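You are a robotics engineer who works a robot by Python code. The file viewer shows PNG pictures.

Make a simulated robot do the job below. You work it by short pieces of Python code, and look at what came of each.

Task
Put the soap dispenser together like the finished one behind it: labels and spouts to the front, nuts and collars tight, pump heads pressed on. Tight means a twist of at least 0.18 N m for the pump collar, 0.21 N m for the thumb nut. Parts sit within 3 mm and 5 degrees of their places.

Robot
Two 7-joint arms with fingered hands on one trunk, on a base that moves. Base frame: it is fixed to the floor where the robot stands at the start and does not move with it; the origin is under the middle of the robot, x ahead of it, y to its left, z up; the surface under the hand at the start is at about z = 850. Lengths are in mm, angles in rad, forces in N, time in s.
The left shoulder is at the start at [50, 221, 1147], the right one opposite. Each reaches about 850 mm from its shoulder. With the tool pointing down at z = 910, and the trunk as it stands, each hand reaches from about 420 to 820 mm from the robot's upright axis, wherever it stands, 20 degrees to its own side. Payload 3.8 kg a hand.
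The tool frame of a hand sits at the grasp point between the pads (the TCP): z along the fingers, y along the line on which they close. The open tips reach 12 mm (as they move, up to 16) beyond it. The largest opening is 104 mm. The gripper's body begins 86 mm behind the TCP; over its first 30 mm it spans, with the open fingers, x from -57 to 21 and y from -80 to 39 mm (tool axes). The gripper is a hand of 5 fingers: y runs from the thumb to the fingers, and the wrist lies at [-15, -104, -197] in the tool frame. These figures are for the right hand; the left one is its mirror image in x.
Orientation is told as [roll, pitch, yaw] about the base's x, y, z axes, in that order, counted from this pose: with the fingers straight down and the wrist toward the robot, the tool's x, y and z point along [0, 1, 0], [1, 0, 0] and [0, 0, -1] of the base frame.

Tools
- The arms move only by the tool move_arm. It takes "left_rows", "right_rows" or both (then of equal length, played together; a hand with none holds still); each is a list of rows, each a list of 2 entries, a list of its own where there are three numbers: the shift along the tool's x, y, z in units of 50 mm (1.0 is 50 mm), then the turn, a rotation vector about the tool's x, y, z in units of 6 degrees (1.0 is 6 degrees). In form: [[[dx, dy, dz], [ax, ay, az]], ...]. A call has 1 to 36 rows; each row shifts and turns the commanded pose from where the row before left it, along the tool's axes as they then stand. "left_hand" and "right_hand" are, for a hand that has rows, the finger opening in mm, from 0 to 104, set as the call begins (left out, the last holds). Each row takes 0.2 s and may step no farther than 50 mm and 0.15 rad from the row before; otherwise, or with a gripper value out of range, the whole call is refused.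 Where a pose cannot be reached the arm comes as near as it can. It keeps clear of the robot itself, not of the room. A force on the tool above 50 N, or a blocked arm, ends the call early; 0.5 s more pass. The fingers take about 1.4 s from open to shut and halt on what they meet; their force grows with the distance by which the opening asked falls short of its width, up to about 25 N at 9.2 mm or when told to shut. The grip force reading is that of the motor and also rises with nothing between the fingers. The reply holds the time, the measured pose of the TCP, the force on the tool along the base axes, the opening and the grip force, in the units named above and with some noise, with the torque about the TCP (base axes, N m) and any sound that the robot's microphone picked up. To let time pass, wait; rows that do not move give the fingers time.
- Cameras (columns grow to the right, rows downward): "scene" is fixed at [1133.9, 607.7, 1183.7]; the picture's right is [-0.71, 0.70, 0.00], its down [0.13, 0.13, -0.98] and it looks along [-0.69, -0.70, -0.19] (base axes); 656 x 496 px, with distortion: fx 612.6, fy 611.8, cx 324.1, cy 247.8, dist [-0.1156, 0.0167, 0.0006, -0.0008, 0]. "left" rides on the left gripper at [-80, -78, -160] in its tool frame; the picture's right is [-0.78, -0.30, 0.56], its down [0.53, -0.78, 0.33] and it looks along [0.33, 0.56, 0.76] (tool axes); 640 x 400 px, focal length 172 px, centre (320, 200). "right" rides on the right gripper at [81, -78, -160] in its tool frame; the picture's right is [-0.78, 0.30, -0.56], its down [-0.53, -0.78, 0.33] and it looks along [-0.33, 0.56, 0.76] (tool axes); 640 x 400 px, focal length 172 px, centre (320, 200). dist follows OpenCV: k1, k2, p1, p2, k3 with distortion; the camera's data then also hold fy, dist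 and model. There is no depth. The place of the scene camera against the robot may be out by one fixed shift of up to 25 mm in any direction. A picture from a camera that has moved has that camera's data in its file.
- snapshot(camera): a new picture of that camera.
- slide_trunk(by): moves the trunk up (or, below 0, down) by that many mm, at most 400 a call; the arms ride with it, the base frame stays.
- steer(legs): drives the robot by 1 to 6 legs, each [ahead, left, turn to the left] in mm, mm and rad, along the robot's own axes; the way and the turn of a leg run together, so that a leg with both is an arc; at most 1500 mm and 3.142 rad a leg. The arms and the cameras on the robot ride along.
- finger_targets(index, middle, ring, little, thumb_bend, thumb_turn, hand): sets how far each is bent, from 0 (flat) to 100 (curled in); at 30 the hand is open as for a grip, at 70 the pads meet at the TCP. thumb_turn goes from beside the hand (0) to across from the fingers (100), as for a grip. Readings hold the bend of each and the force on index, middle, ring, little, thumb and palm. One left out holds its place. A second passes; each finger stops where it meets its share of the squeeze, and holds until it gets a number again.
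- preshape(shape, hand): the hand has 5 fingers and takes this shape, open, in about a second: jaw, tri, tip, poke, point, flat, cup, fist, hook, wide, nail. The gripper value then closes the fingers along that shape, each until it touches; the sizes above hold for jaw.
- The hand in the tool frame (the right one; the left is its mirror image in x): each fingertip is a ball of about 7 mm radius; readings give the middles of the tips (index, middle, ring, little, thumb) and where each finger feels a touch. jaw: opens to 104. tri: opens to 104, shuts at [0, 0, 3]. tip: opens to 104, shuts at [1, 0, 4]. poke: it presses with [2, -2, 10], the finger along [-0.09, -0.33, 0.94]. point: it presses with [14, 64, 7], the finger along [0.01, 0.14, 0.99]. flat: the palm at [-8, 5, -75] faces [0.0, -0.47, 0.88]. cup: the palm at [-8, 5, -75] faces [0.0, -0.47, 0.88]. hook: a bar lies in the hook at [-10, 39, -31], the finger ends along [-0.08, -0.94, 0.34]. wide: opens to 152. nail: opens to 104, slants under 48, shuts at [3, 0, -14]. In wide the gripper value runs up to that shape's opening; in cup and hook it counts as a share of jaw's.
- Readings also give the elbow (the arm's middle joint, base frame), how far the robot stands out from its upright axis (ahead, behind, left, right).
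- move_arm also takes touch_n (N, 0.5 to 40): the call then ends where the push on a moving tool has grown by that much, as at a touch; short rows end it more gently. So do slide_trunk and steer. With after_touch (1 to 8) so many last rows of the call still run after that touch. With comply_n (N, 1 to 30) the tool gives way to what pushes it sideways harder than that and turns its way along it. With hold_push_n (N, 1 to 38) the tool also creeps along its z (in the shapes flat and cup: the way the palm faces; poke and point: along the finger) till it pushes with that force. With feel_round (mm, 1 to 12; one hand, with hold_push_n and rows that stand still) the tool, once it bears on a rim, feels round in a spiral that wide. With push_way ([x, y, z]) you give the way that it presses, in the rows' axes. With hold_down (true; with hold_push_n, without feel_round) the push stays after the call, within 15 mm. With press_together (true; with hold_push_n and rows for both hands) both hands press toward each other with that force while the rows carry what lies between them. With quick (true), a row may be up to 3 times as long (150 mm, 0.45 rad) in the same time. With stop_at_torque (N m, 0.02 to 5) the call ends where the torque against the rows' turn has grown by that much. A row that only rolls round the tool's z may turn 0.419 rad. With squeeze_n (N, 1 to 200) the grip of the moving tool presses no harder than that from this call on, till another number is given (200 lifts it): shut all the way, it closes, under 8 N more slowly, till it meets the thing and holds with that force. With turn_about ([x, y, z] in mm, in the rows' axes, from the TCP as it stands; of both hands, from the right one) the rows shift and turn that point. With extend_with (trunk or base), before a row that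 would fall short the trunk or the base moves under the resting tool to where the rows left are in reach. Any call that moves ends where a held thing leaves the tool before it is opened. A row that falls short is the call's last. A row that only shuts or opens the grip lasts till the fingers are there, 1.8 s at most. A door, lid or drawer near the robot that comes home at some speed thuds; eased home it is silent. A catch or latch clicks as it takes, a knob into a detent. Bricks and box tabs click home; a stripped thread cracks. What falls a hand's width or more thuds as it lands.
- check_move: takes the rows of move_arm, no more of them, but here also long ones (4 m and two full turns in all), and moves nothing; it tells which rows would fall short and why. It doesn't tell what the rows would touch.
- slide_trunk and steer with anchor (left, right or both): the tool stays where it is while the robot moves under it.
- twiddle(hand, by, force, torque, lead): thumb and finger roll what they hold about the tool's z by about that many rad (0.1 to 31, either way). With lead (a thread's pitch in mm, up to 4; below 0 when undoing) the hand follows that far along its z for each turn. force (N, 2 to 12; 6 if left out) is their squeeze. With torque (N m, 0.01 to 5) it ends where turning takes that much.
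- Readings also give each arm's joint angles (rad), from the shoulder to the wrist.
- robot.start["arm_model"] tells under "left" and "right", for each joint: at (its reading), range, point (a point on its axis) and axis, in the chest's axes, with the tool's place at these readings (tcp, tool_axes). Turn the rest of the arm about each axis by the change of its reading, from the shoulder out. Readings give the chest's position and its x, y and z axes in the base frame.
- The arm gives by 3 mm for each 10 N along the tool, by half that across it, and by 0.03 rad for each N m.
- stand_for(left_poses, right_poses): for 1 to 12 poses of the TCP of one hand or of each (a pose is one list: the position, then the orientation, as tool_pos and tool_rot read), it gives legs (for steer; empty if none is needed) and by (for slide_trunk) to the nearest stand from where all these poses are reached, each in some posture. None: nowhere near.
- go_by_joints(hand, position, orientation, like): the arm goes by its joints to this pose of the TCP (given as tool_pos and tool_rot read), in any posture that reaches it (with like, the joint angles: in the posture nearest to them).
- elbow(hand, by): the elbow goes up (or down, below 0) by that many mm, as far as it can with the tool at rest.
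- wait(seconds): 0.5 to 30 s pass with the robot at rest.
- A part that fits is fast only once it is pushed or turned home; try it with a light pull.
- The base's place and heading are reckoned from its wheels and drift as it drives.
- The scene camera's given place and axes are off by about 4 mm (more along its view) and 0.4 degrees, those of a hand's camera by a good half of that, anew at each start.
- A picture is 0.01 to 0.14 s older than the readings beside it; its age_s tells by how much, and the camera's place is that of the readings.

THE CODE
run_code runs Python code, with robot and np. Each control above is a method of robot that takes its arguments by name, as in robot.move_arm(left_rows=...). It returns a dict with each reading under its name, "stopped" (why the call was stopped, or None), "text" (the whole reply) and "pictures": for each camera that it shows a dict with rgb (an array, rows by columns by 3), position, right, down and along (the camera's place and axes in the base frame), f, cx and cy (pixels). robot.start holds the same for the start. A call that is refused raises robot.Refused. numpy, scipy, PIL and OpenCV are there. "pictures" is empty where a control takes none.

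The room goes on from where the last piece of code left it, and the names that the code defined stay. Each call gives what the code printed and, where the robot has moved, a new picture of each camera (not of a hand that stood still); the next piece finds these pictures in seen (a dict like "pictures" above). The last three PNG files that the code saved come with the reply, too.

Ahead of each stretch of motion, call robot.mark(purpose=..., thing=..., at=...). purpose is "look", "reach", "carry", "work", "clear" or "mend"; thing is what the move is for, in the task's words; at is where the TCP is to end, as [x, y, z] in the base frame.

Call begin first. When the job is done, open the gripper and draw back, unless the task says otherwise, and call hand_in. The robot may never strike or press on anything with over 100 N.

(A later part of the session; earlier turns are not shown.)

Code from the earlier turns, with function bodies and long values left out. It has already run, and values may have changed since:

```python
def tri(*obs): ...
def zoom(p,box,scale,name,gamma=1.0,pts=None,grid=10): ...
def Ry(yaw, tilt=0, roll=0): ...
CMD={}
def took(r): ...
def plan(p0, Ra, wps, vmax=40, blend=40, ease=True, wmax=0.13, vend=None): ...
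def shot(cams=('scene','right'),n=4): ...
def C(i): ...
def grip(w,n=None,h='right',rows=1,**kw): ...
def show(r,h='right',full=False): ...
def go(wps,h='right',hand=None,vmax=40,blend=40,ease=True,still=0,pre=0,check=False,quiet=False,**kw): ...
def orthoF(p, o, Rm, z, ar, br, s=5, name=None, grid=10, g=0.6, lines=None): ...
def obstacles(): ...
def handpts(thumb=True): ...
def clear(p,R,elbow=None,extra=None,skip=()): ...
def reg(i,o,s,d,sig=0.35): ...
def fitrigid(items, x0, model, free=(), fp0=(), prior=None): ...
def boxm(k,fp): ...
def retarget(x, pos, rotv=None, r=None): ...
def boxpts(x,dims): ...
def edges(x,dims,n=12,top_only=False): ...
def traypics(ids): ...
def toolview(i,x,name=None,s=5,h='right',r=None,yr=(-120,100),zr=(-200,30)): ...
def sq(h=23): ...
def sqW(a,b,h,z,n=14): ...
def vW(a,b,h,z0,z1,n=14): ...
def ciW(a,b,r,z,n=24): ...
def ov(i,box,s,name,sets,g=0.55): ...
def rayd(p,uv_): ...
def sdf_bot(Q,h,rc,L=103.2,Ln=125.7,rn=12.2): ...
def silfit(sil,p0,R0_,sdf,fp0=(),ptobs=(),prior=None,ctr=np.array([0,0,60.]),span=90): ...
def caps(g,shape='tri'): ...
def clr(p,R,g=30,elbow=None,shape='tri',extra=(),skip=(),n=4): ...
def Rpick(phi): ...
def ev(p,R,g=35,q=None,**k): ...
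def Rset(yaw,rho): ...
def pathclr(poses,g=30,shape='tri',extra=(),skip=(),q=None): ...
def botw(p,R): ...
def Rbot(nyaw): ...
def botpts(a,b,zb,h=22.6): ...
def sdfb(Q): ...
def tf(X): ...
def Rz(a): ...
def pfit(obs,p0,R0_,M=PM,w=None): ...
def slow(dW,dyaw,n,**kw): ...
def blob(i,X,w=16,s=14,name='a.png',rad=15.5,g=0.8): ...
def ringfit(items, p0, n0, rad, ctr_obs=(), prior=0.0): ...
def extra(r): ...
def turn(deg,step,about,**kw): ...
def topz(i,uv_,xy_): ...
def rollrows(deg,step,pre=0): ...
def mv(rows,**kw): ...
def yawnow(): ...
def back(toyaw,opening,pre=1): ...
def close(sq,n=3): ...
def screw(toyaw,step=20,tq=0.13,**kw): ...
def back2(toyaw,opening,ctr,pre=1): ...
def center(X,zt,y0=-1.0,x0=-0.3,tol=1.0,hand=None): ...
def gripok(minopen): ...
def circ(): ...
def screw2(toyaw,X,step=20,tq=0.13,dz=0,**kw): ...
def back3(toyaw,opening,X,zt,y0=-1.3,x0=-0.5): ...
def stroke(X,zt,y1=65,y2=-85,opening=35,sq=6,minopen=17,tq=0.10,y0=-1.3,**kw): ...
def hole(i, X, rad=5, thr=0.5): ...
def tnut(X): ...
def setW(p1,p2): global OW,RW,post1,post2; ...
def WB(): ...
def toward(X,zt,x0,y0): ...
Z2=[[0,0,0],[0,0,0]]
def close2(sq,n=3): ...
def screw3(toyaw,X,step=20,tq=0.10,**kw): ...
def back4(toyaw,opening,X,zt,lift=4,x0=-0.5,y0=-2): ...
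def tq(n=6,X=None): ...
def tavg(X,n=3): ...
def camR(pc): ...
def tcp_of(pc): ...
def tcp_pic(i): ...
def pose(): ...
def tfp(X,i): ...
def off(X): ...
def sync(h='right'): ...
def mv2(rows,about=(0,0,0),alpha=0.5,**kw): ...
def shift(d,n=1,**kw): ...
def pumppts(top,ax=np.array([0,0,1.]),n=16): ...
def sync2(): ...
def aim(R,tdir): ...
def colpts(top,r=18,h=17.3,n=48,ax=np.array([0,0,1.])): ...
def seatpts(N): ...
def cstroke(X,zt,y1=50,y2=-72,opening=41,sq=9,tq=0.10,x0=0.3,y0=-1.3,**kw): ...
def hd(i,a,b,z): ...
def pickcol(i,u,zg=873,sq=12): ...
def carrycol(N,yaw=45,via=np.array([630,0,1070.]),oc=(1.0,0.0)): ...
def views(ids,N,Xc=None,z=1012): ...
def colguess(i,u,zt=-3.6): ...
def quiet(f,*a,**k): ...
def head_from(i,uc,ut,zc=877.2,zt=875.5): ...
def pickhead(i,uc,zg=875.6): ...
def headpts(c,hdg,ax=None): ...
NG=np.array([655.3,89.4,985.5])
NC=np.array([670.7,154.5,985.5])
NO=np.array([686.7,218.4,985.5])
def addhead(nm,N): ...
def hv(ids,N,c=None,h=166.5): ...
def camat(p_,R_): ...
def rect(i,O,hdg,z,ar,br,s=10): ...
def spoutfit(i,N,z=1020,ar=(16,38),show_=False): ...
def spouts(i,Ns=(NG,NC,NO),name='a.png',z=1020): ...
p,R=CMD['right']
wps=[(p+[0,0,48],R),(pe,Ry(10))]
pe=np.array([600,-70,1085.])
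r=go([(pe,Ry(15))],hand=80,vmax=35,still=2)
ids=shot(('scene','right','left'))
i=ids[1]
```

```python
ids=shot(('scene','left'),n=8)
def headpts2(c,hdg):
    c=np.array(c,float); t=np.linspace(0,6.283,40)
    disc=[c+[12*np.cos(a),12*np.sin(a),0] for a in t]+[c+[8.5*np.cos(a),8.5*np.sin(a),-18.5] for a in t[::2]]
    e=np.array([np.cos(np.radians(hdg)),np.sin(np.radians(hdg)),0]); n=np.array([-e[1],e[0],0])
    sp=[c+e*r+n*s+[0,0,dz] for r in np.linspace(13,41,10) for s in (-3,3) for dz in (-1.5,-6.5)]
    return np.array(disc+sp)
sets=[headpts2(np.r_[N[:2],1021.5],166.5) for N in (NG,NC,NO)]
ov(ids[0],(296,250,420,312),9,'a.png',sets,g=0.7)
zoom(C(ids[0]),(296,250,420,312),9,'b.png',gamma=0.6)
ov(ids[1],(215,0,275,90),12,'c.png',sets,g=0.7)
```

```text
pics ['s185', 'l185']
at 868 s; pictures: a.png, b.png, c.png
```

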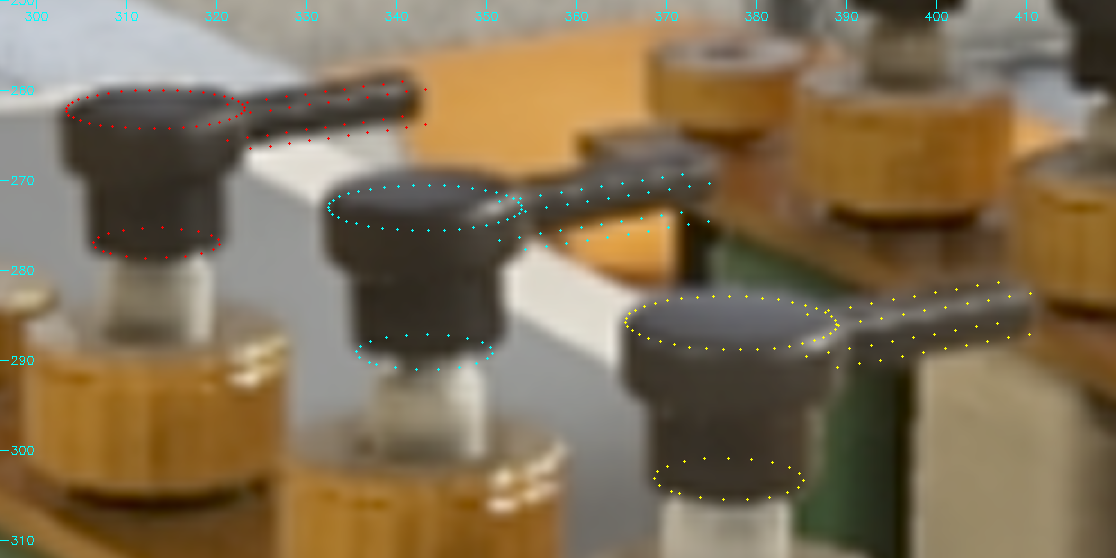

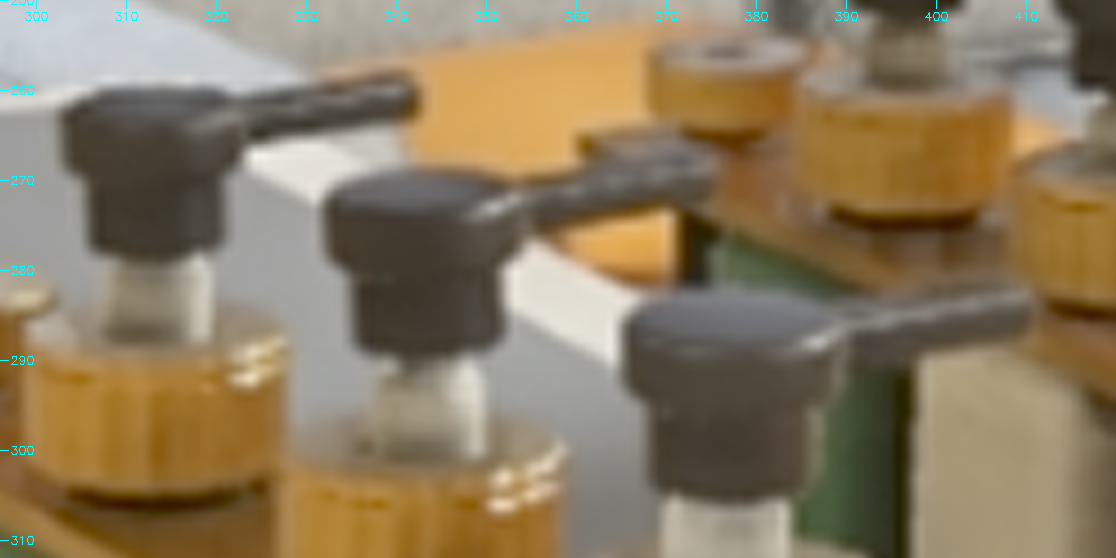

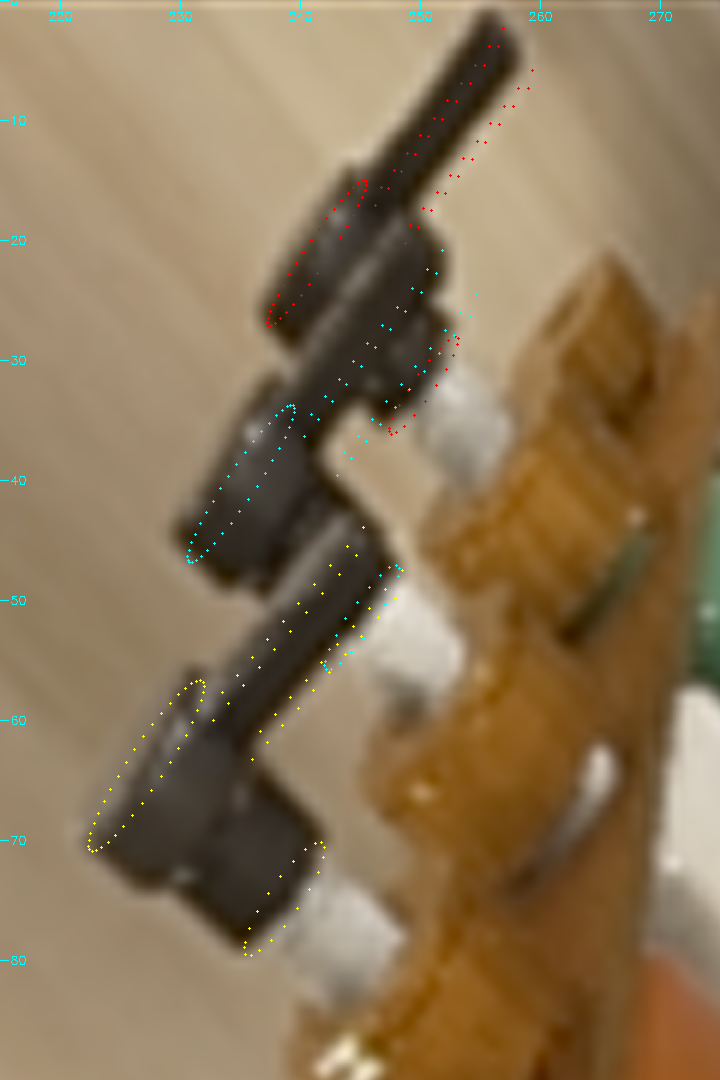

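```python
robot.mark(purpose='mend',thing='pump head (press home again)',at=[float(NC[0]),float(NC[1]),1032.])
r=took(robot.preshape(shape='poke',hand='right')); show(r,'right',True)
tips=np.array(r['right_fingertips']); print(tips)
tipc=tips[0]
Rq=Ry(15); hv_=np.r_[NC[:2],0]-Rq@np.array([tipc[0],tipc[1],0]); hv_[2]=1023+7+tipc[2]+12
sync2(); p,R=CMD['right']
wps=[(np.r_[hv_[:2]+[-3,-12],1085],Rq),(hv_,Rq)]
print(hv_)
go(wps+[(hv_-[0,0,22],Rq)],vmax=35,blend=[30,0],check=True);
```

```text
t=869.3 right pos [ 596.5  -69.7 1086.3] yaw/tilt/roll [15.13 -0.06 -0.17] F [-1.1, 0.0, 0.9] T [0.0, -0.02, -0.02] open 0.0 grip 0.0 ff [0.0, 0.0, 0.1, 0.0, 0.0, 0.0] elbow [208.6, -257.3, 1249.2] stopped=None
    tips [[2.0, -3.6, 2.3], [-8.7, -4.0, -43.9], [-25.0, -6.7, -49.1], [-38.1, -9.3, -54.4], [14.6, 4.5, -35.3]] q [1.557, 1.216, -1.412, 1.772, 1.368, -1.056, 0.333] chest [40.3, 228.3, 1254.2]
[[  2.   -3.6   2.3]
 [ -8.7  -4.  -43.9]
 [-25.   -6.7 -49.1]
 [-38.1  -9.3 -54.4]
 [ 14.6   4.5 -35.3]]
[ 674.69  153.5  1044.3 ]
11 every row is in reach
at 869 s; pictures: scene, right
```

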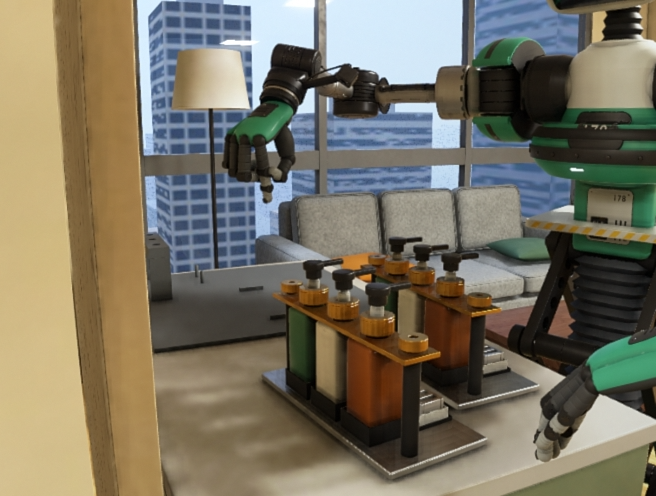

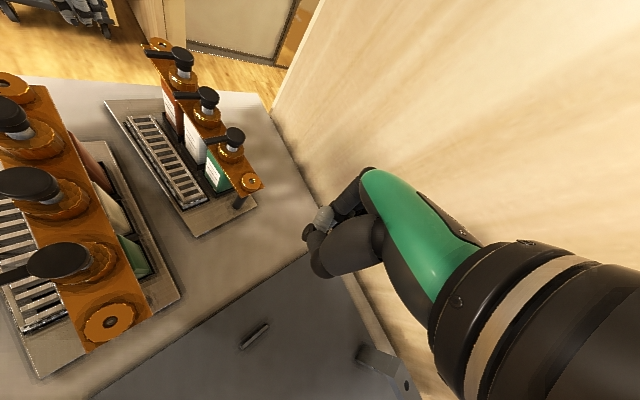

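```python
r=go(wps,vmax=35,blend=30,still=1)
ids=shot(('scene','right','left'))
pt,Rt=tcp_pic(ids[1]); tp=pt+Rt@np.array(r['right_fingertips'][0]); print(tp,tp[:2]-NC[:2])
ball=np.array([tp+7*np.array([np.cos(a)*0.71,-np.cos(a)*0.70,np.sin(a)]) for a in np.linspace(0,6.28,20)]+[tp])
sets=[headpts2(np.r_[NC[:2],1021.5],166.5),ball]
ov(ids[0],(315,240,385,305),12,'a.png',sets,g=0.7)
ov(ids[2],(210,15,260,65),15,'c.png',sets,g=0.7)
```

```text
t=871.7 right pos [ 677.2  153.7 1044.6] yaw/tilt/roll [15.13  0.   -0.17] F [1.1, 0.3, -0.4] T [0.02, 0.02, -0.01] open 0.0 grip 0.0 ff [0.1, 0.0, 0.0, 0.1, 0.0, 0.0] elbow [344.5, -115.8, 1238.5] stopped=None
    cmd-meas [-2.5 -0.2 -0.3] [ 0.17  0.04 -0.13] rows 11
pics ['s186', 'r186', 'l186']
[ 675.39  156.38 1041.  ] [4.69 1.88]
at 872 s; pictures: scene, right, a.png, c.png
```

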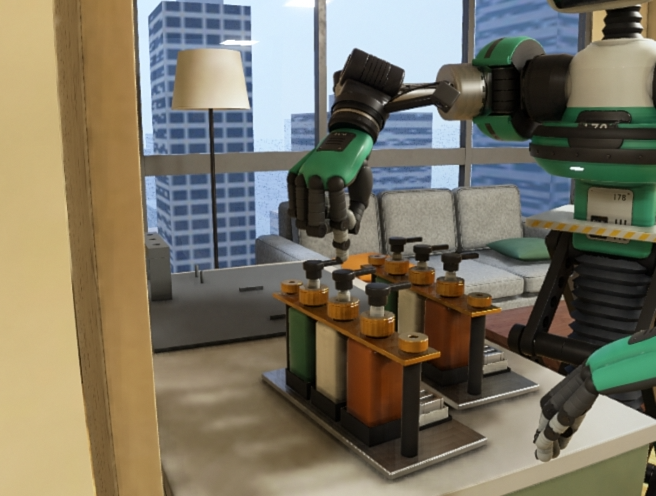

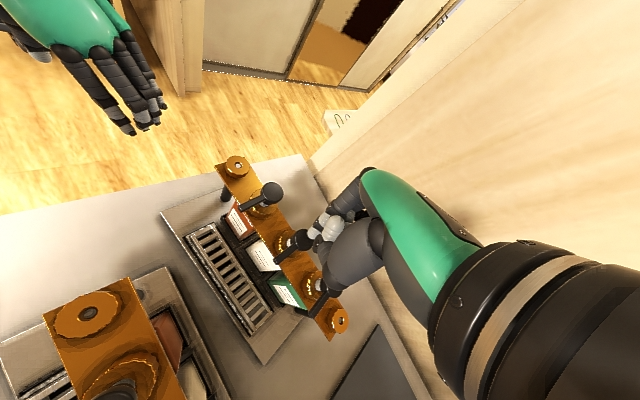

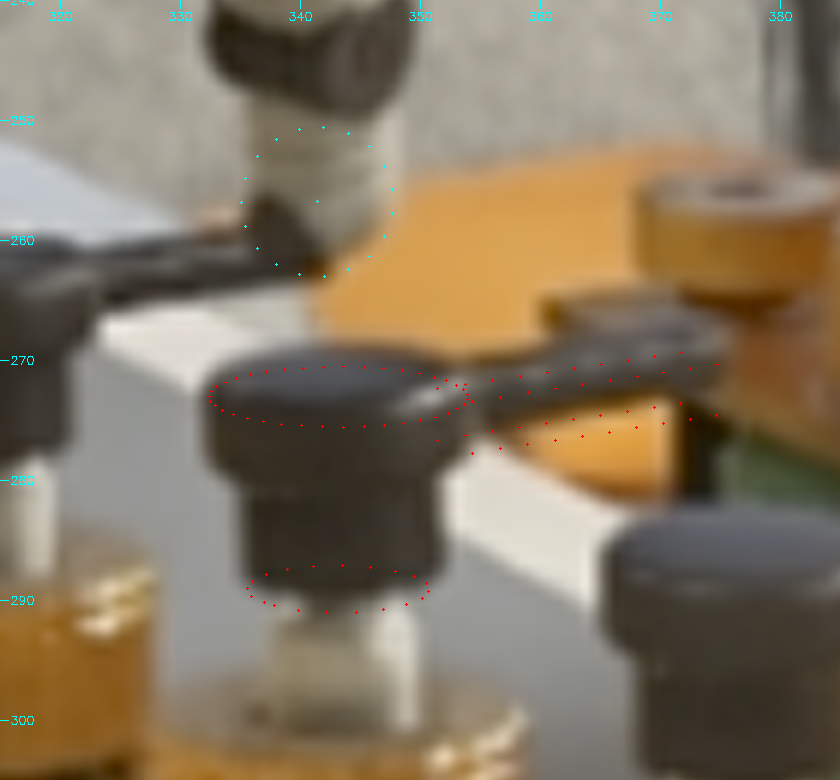

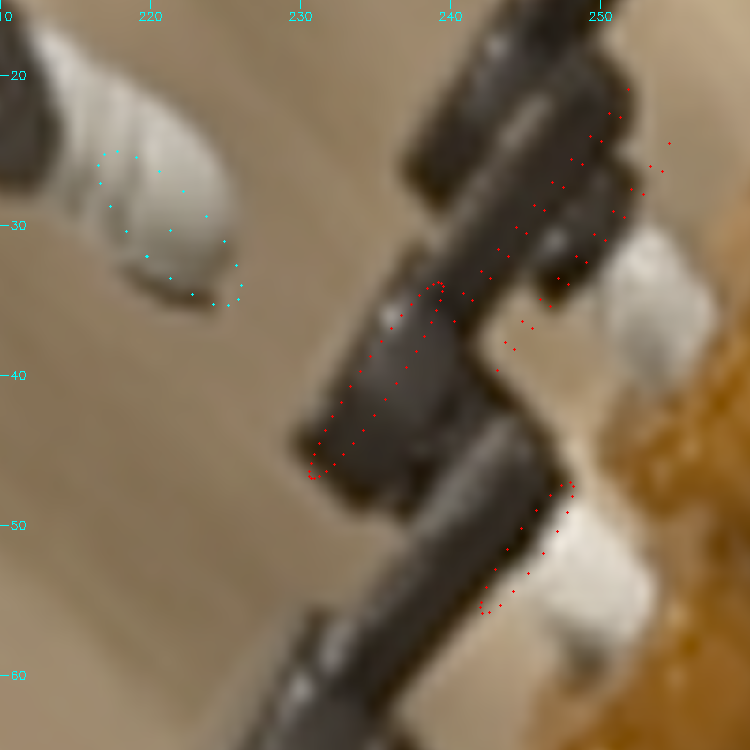

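```python
p,R=CMD['right']
r=go([(p+[-4.5,-1.3,-5],R),(p+[-4.5,-1.3,-17],R)],vmax=3,blend=1.5,ease=False,touch_n=3)
print(extra(r)); print(r['right_touch'] if 'right_touch' in r else None)
pt,Rt=pose(); tp=pt+Rt@np.array(r['right_fingertips'][0]); print(tp,tp[:2]-NC[:2])
if np.hypot(*(tp[:2]-NC[:2]))<5:
    p,R=CMD['right']
    r=go([(p+[0,0,-9],R)],vmax=1.3,ease=False,touch_n=13,still=2); show(r,'right',True); print(extra(r))
ids=shot(('scene','left'))
ov(ids[0],(315,240,385,305),12,'a.png',sets[:1],g=0.7)
ov(ids[1],(210,15,260,65),15,'c.png',sets[:1],g=0.7)
```

```text
t=873.5 right pos [ 672.2  154.8 1035. ] yaw/tilt/roll [15.13 -0.06 -0.06] F [0.1, -0.6, -0.1] T [-0.01, 0.01, 0.0] open 0.0 grip 0.1 ff [0.1, 0.1, 0.1, 0.1, 0.1, 0.0] elbow [342.0, -119.6, 1235.8] stopped=stopped in row 7 (right hand): the force on the tool changed by as much as was asked; the commanded pose now lies on the row's line, as far along as the tool got
    cmd-meas [-2.  -2.6  0. ] [ 0.04  0.07 -0.13] rows 7
["right joints allow a turn about the tool's z of: [1.571, -1.396]", "stopped in row 7 (right hand): the force on the tool changed by as much as was asked; the commanded pose now lies on the row's line, as far along as the tool got"]
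None
[ 670.32  157.76 1031.29] [-0.38  3.26]
t=875.8 right pos [ 673.5  154.7 1033.8] yaw/tilt/roll [15.07 -0.29  0.34] F [0.6, 1.7, 10.9] T [0.04, -0.03, 0.01] open 0.0 grip 0.0 ff [11.0, 0.0, 0.1, 0.1, 0.1, 0.0] elbow [342.3, -119.8, 1231.8] stopped=None
    {'right_mean force': [0.7, 1.2, 10.71]}
    cmd-meas [-3.3 -2.5 -7.8] [-0.41  0.19 -0.07] rows 9
t=875.8 right pos [ 673.5  154.7 1033.8] yaw/tilt/roll [15.07 -0.29  0.34] F [0.6, 1.7, 10.9] T [0.04, -0.03, 0.01] open 0.0 grip 0.0 ff [11.0, 0.0, 0.1, 0.1, 0.1, 0.0] elbow [342.3, -119.8, 1231.8] stopped=None
    {'right_mean force': [0.7, 1.2, 10.71], 'right_touch': [[5.0, 2.0, 10.9], None, None, None, None]}
    tips [[1.3, 2.0, 3.4], [-8.2, -3.7, -47.2], [-25.1, -7.4, -55.4], [-37.9, -8.4, -61.9], [5.5, -3.0, -40.5]] q [1.517, 0.546, -1.501, 1.419, 1.082, -1.051, 0.714] chest [38.0, 228.9, 1255.3]
["right joints allow a turn about the tool's z of: [1.571, -1.396]"]
pics ['s187', 'l187']
at 876 s; pictures: scene, right, a.png, c.png
```

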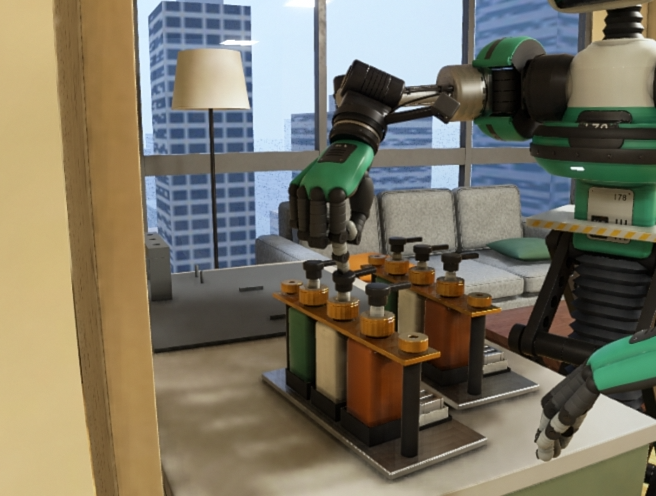

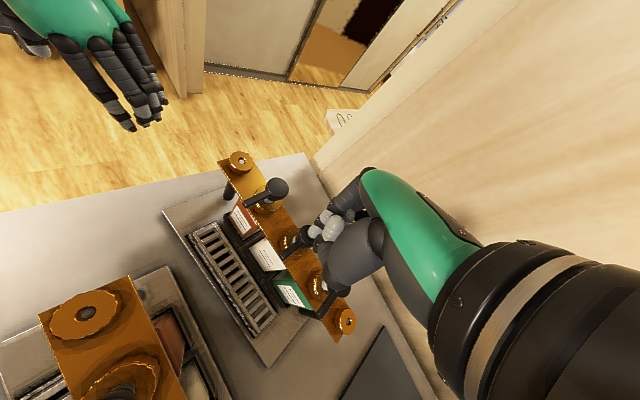

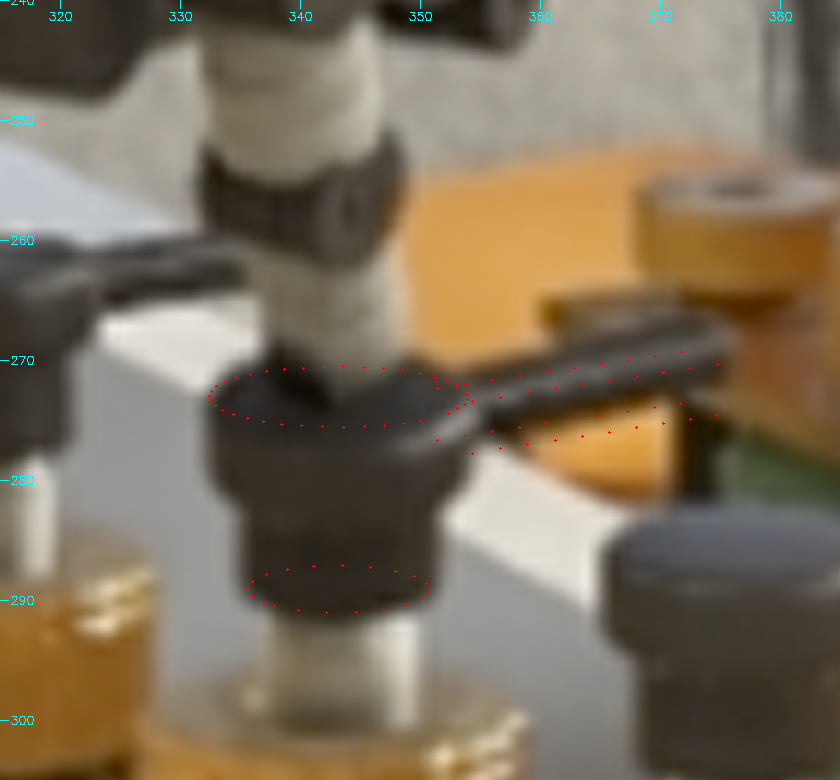

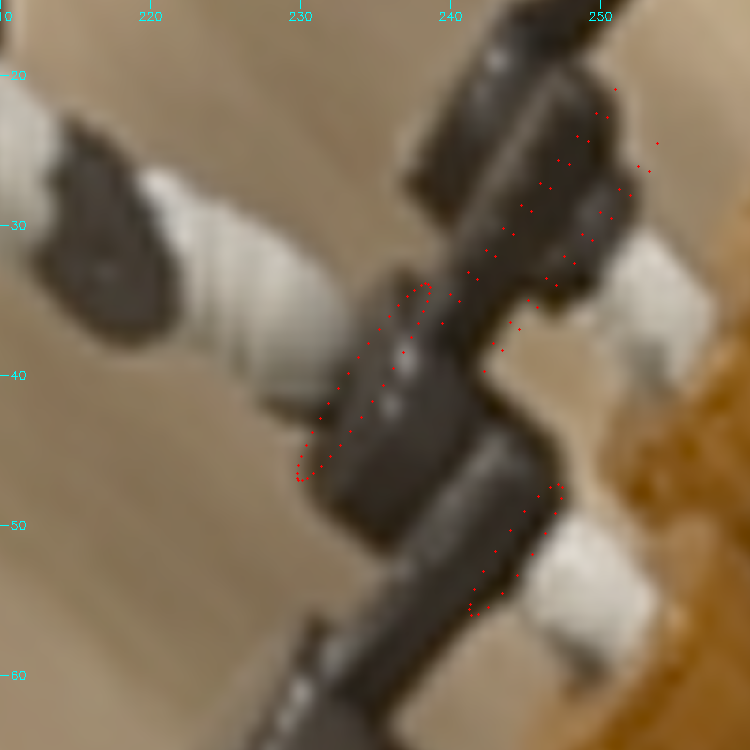

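```python
pt,Rt=pose(); ct=pt+Rt@np.array(r['right_touch'][0]); print(ct,ct[:2]-NC[:2])
p,R=CMD['right']
r=go([(p+[0,0,11],R),(p+[-2.8,-4.2,12],R)],vmax=4,blend=1,ease=False,still=1)
ids=shot(('scene','left','right'),n=8)
pt,Rt=tcp_pic(ids[2]); tp=pt+Rt@np.array(r['right_fingertips'][0]); print(tp,tp[:2]-NC[:2],r['right_fingertips'][0])
ov(ids[0],(296,245,420,312),9,'a.png',[headpts2(np.r_[N[:2],1021.5],166.5) for N in (NG,NC,NO)],g=0.7)
ov(ids[1],(210,15,260,65),15,'c.png',sets[:1],g=0.7)
```

```text
[ 674.25  160.16 1022.49] [3.55 5.66]
t=877.3 right pos [ 670.4  149.9 1038. ] yaw/tilt/roll [15.01  0.17  0.11] F [0.3, 0.7, 0.0] T [-0.02, 0.01, 0.0] open 0.0 grip 0.0 ff [0.0, 0.0, 0.0, 0.1, 0.0, 0.0] elbow [339.8, -125.3, 1229.8] stopped=None
    cmd-meas [-3.  -1.9  0. ] [-0.07 -0.2  -0.01] rows 5
pics ['s188', 'l188', 'r188']
[ 671.64  150.25 1035.12] [ 0.94 -4.25] [1.3, 2.0, 3.4]
at 877 s; pictures: scene, right, a.png, c.png
```

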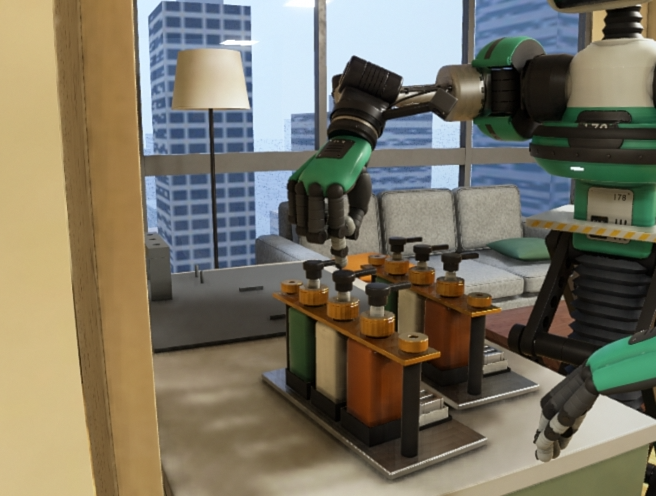

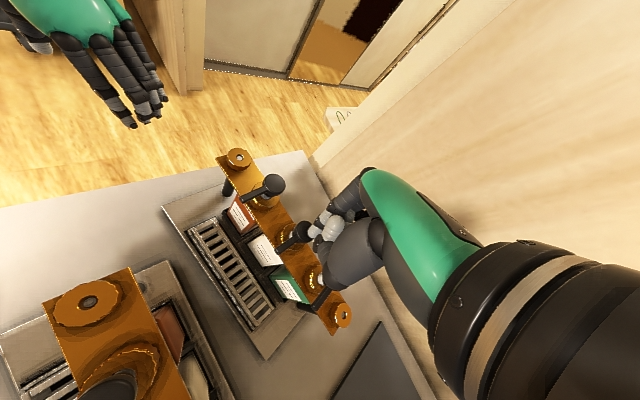

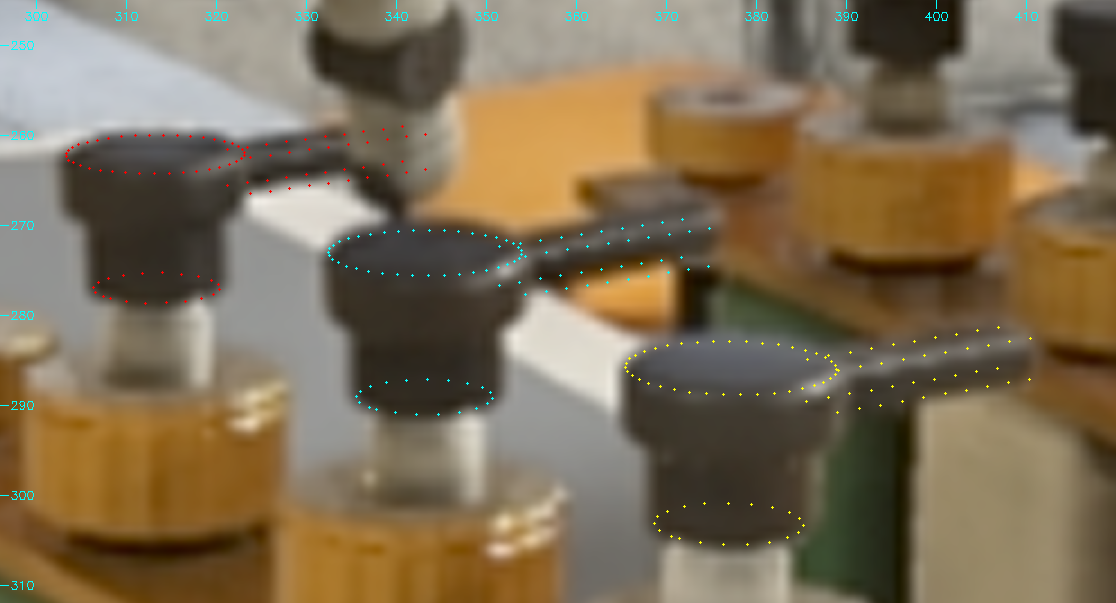

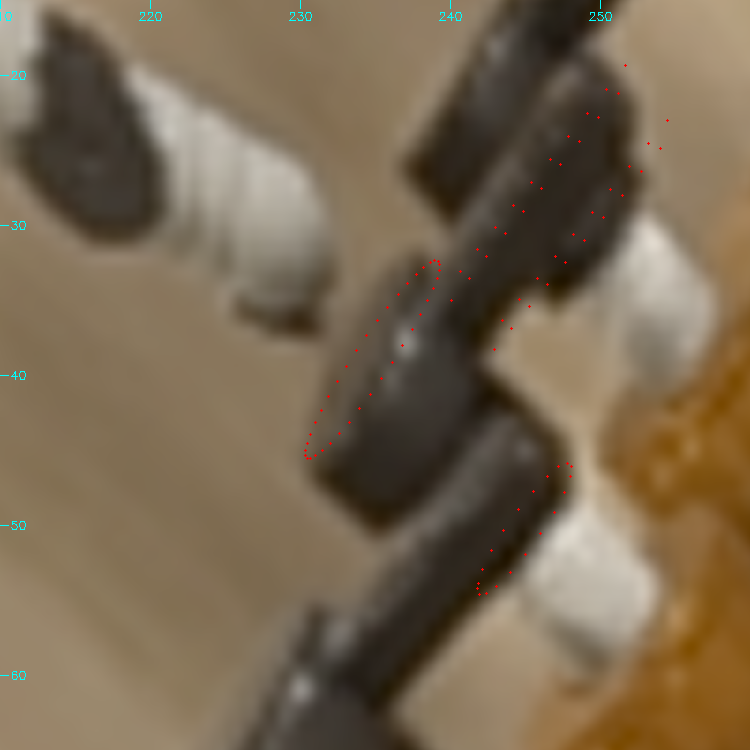

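```python
low=tri((C(ids[0]),(340.4,268.9)),(C(ids[1]),(231.0,36.5))); print(low, low[0][:2]-NC[:2])
print(pt+Rt@np.array([5,2,10.9])-np.r_[NC[:2],0])
# head centre by the same two cameras
print(tri((C(ids[0]),(343.2,273.6)),(C(ids[1]),(234.6,39.4))))
low0=tri((C('s187'),(342.8,273.5)),(C('l187'),(232.7,42.6))); print('at the press',low0)
spouts(ids[2],(NG,NC,NO),'a.png')
zoom(C(ids[2]),(270,210,340,270),12,'b.png',gamma=0.8)
```

```text
(array([ 673. ,  152.4, 1026.4]), [0.1, 0.1]) [ 2.3 -2.1]
[  -0.05   -0.67 1027.62]
(array([ 671.2,  155.1, 1021.2]), [0.2, 0.2])
at the press (array([ 674. ,  157.2, 1021.9]), [0.1, 0.1])
at 877 s; pictures: a.png, b.png
```

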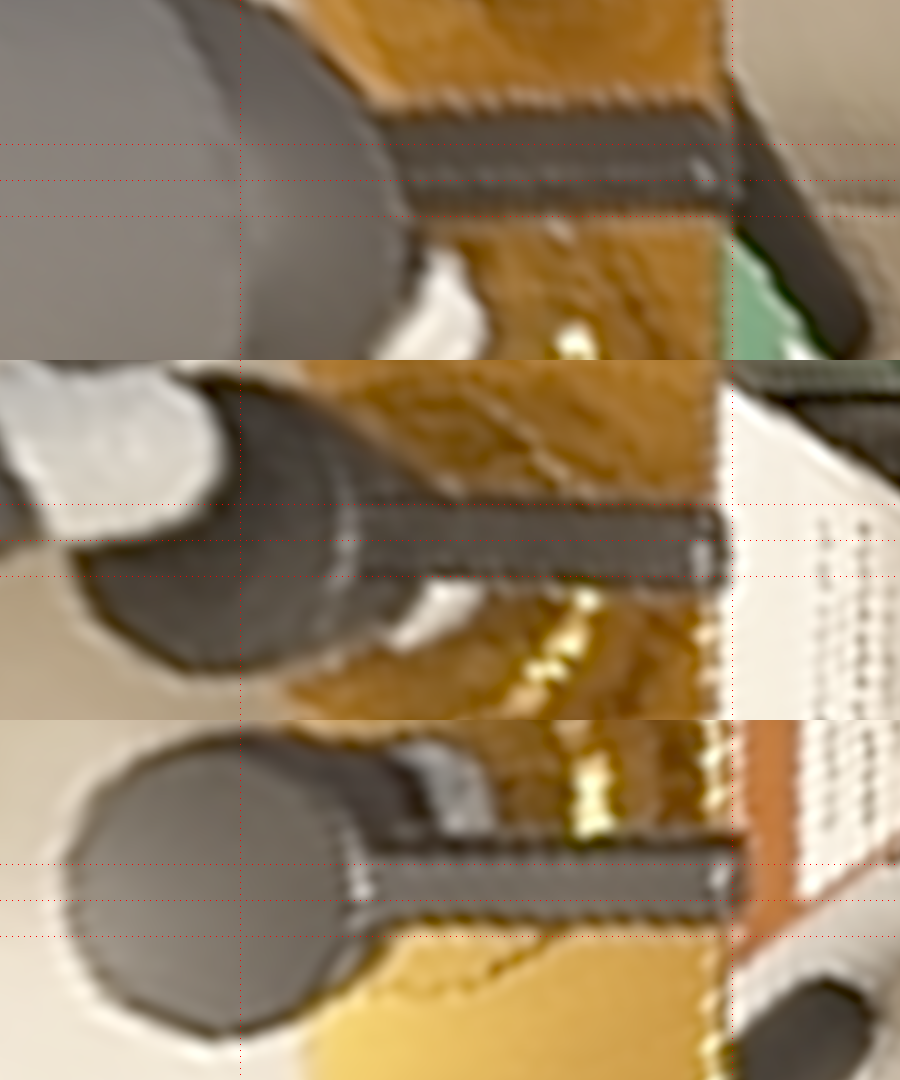

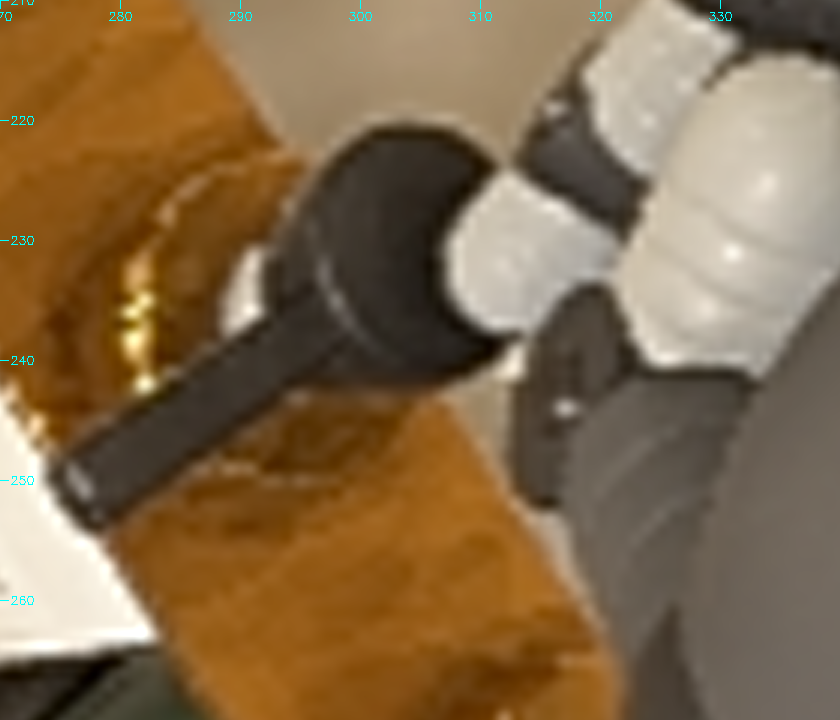

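```python
p,R=CMD['right']
r=go([(p+[-1.8,0.5,-2],R),(p+[-1.8,0.5,-9],R)],vmax=2,blend=1,ease=False,touch_n=3)
p,R=CMD['right']
r=go([(p+[0,0,-8.5],R)],vmax=1.3,ease=False,touch_n=14,still=2); show(r,'right',True); print(extra(r))
pt,Rt=pose()
if r.get('right_touch') and r['right_touch'][0]: ct=pt+Rt@np.array(r['right_touch'][0]); print(ct,ct[:2]-NC[:2])
ids=shot(('scene','left'),n=8)
ov(ids[0],(296,245,420,312),9,'a.png',[headpts2(np.r_[N[:2],1021.5],166.5) for N in (NG,NC,NO)],g=0.7)
ov(ids[1],(210,15,260,65),15,'c.png',sets[:1],g=0.7)
```

```text
t=878.9 right pos [ 668.3  149.3 1034.3] yaw/tilt/roll [15.01  0.17  0.23] F [-0.6, 0.3, 2.0] T [0.01, 0.01, -0.02] open 0.0 grip 0.1 ff [2.1, 0.1, 0.0, 0.0, 0.2, 0.1] elbow [336.6, -128.0, 1229.0] stopped=stopped in row 5 (right hand): the force on the tool changed by as much as was asked; the commanded pose now lies on the row's line, as far along as the tool got
    cmd-meas [-2.7 -0.8  0. ] [-0.18 -0.23 -0.01] rows 5
t=881.2 right pos [ 669.4  151.1 1033.6] yaw/tilt/roll [15.01 -0.4   0.23] F [0.0, 0.2, 13.1] T [0.05, -0.02, 0.02] open 0.0 grip 0.0 ff [11.8, 0.1, 0.0, 0.0, 0.0, 0.0] elbow [341.1, -126.7, 1227.6] stopped=None
    {'right_mean force': [1.41, -0.63, 11.89]}
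    cmd-meas [-3.8 -2.6 -7.8] [-0.33  0.33 -0.01] rows 9
t=881.2 right pos [ 669.4  151.1 1033.6] yaw/tilt/roll [15.01 -0.4   0.23] F [0.0, 0.2, 13.1] T [0.05, -0.02, 0.02] open 0.0 grip 0.0 ff [11.8, 0.1, 0.0, 0.0, 0.0, 0.0] elbow [341.1, -126.7, 1227.6] stopped=None
    {'right_mean force': [1.41, -0.63, 11.89], 'right_touch': [[4.5, 0.9, 9.5], None, None, None, None]}
    tips [[2.3, -1.8, 2.4], [-8.2, -3.7, -47.2], [-25.1, -7.4, -55.4], [-37.9, -8.4, -61.9], [5.5, -3.0, -40.5]] q [1.508, 0.569, -1.491, 1.449, 1.07, -1.058, 0.721] chest [38.0, 227.8, 1256.0]
["right joints allow a turn about the tool's z of: [1.745, -1.396]"]
[ 668.76  155.03 1023.99] [-1.94  0.53]
pics ['s189', 'l189']
at 881 s; pictures: scene, right, a.png, c.png
```

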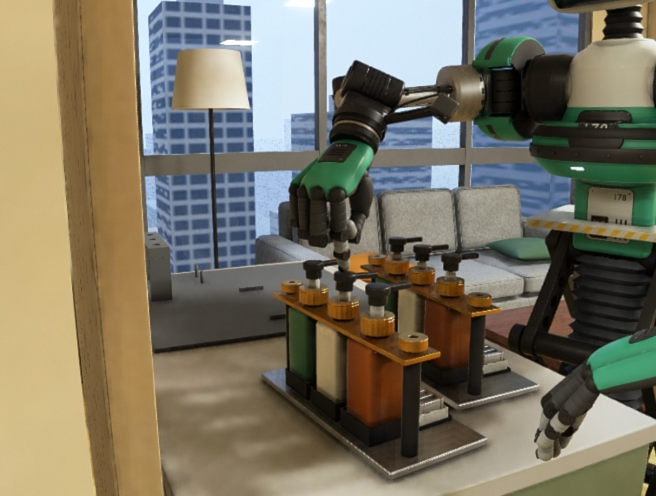

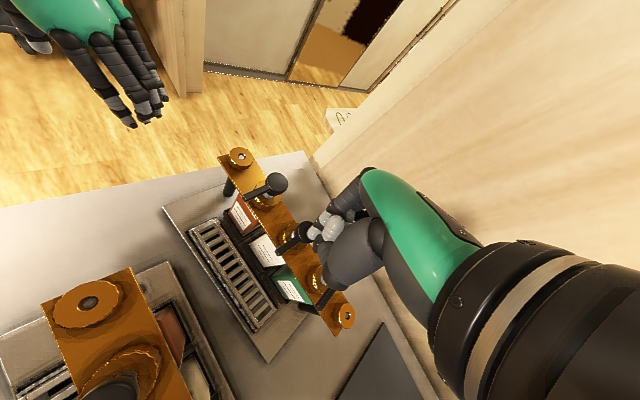

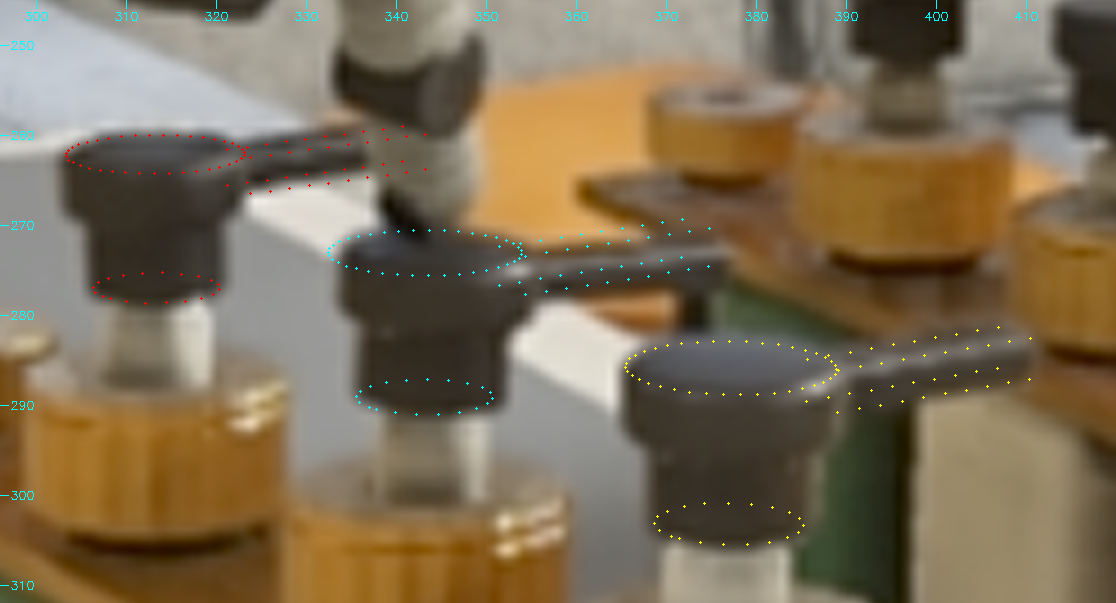

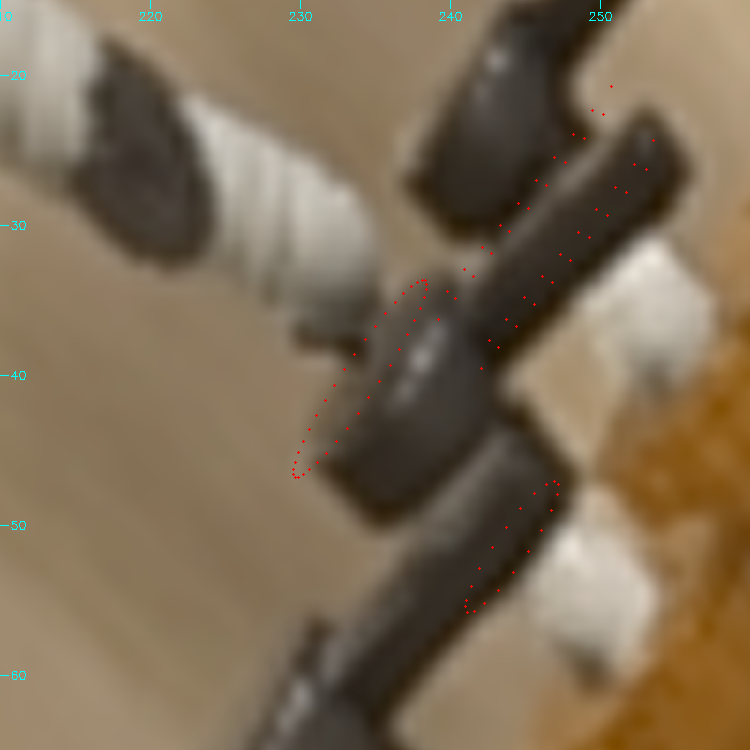

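```python
p,R=CMD['right']
r=go([(p+[0,0,8],R),(p+[0,0,20],R)],vmax=4,blend=1,ease=False,still=2)
ids=shot(('scene','left','right'),n=8)
ov(ids[0],(296,245,420,312),9,'a.png',[headpts2(np.r_[N[:2],1021.5],166.5) for N in (NG,NC,NO)],g=0.7)
ov(ids[1],(215,0,275,90),12,'c.png',[headpts2(np.r_[N[:2],1021.5],166.5) for N in (NG,NC,NO)],g=0.7)
spouts(ids[2],(NG,NC,NO),'b.png')
```

```text
t=882.8 right pos [ 669.2  148.5 1045.3] yaw/tilt/roll [15.13  0.23  0.  ] F [0.0, 0.2, -1.0] T [0.02, -0.02, -0.02] open 0.0 grip 0.1 ff [0.1, 0.1, 0.0, 0.1, 0.0, 0.1] elbow [339.4, -123.7, 1233.5] stopped=None
    {'right_mean force': [0.11, 0.17, -0.49]}
    cmd-meas [-3.6 -0.   0.5] [ 0.06 -0.22 -0.13] rows 7
pics ['s190', 'l190', 'r190']
at 883 s; pictures: scene, right, a.png, c.png, b.png
```

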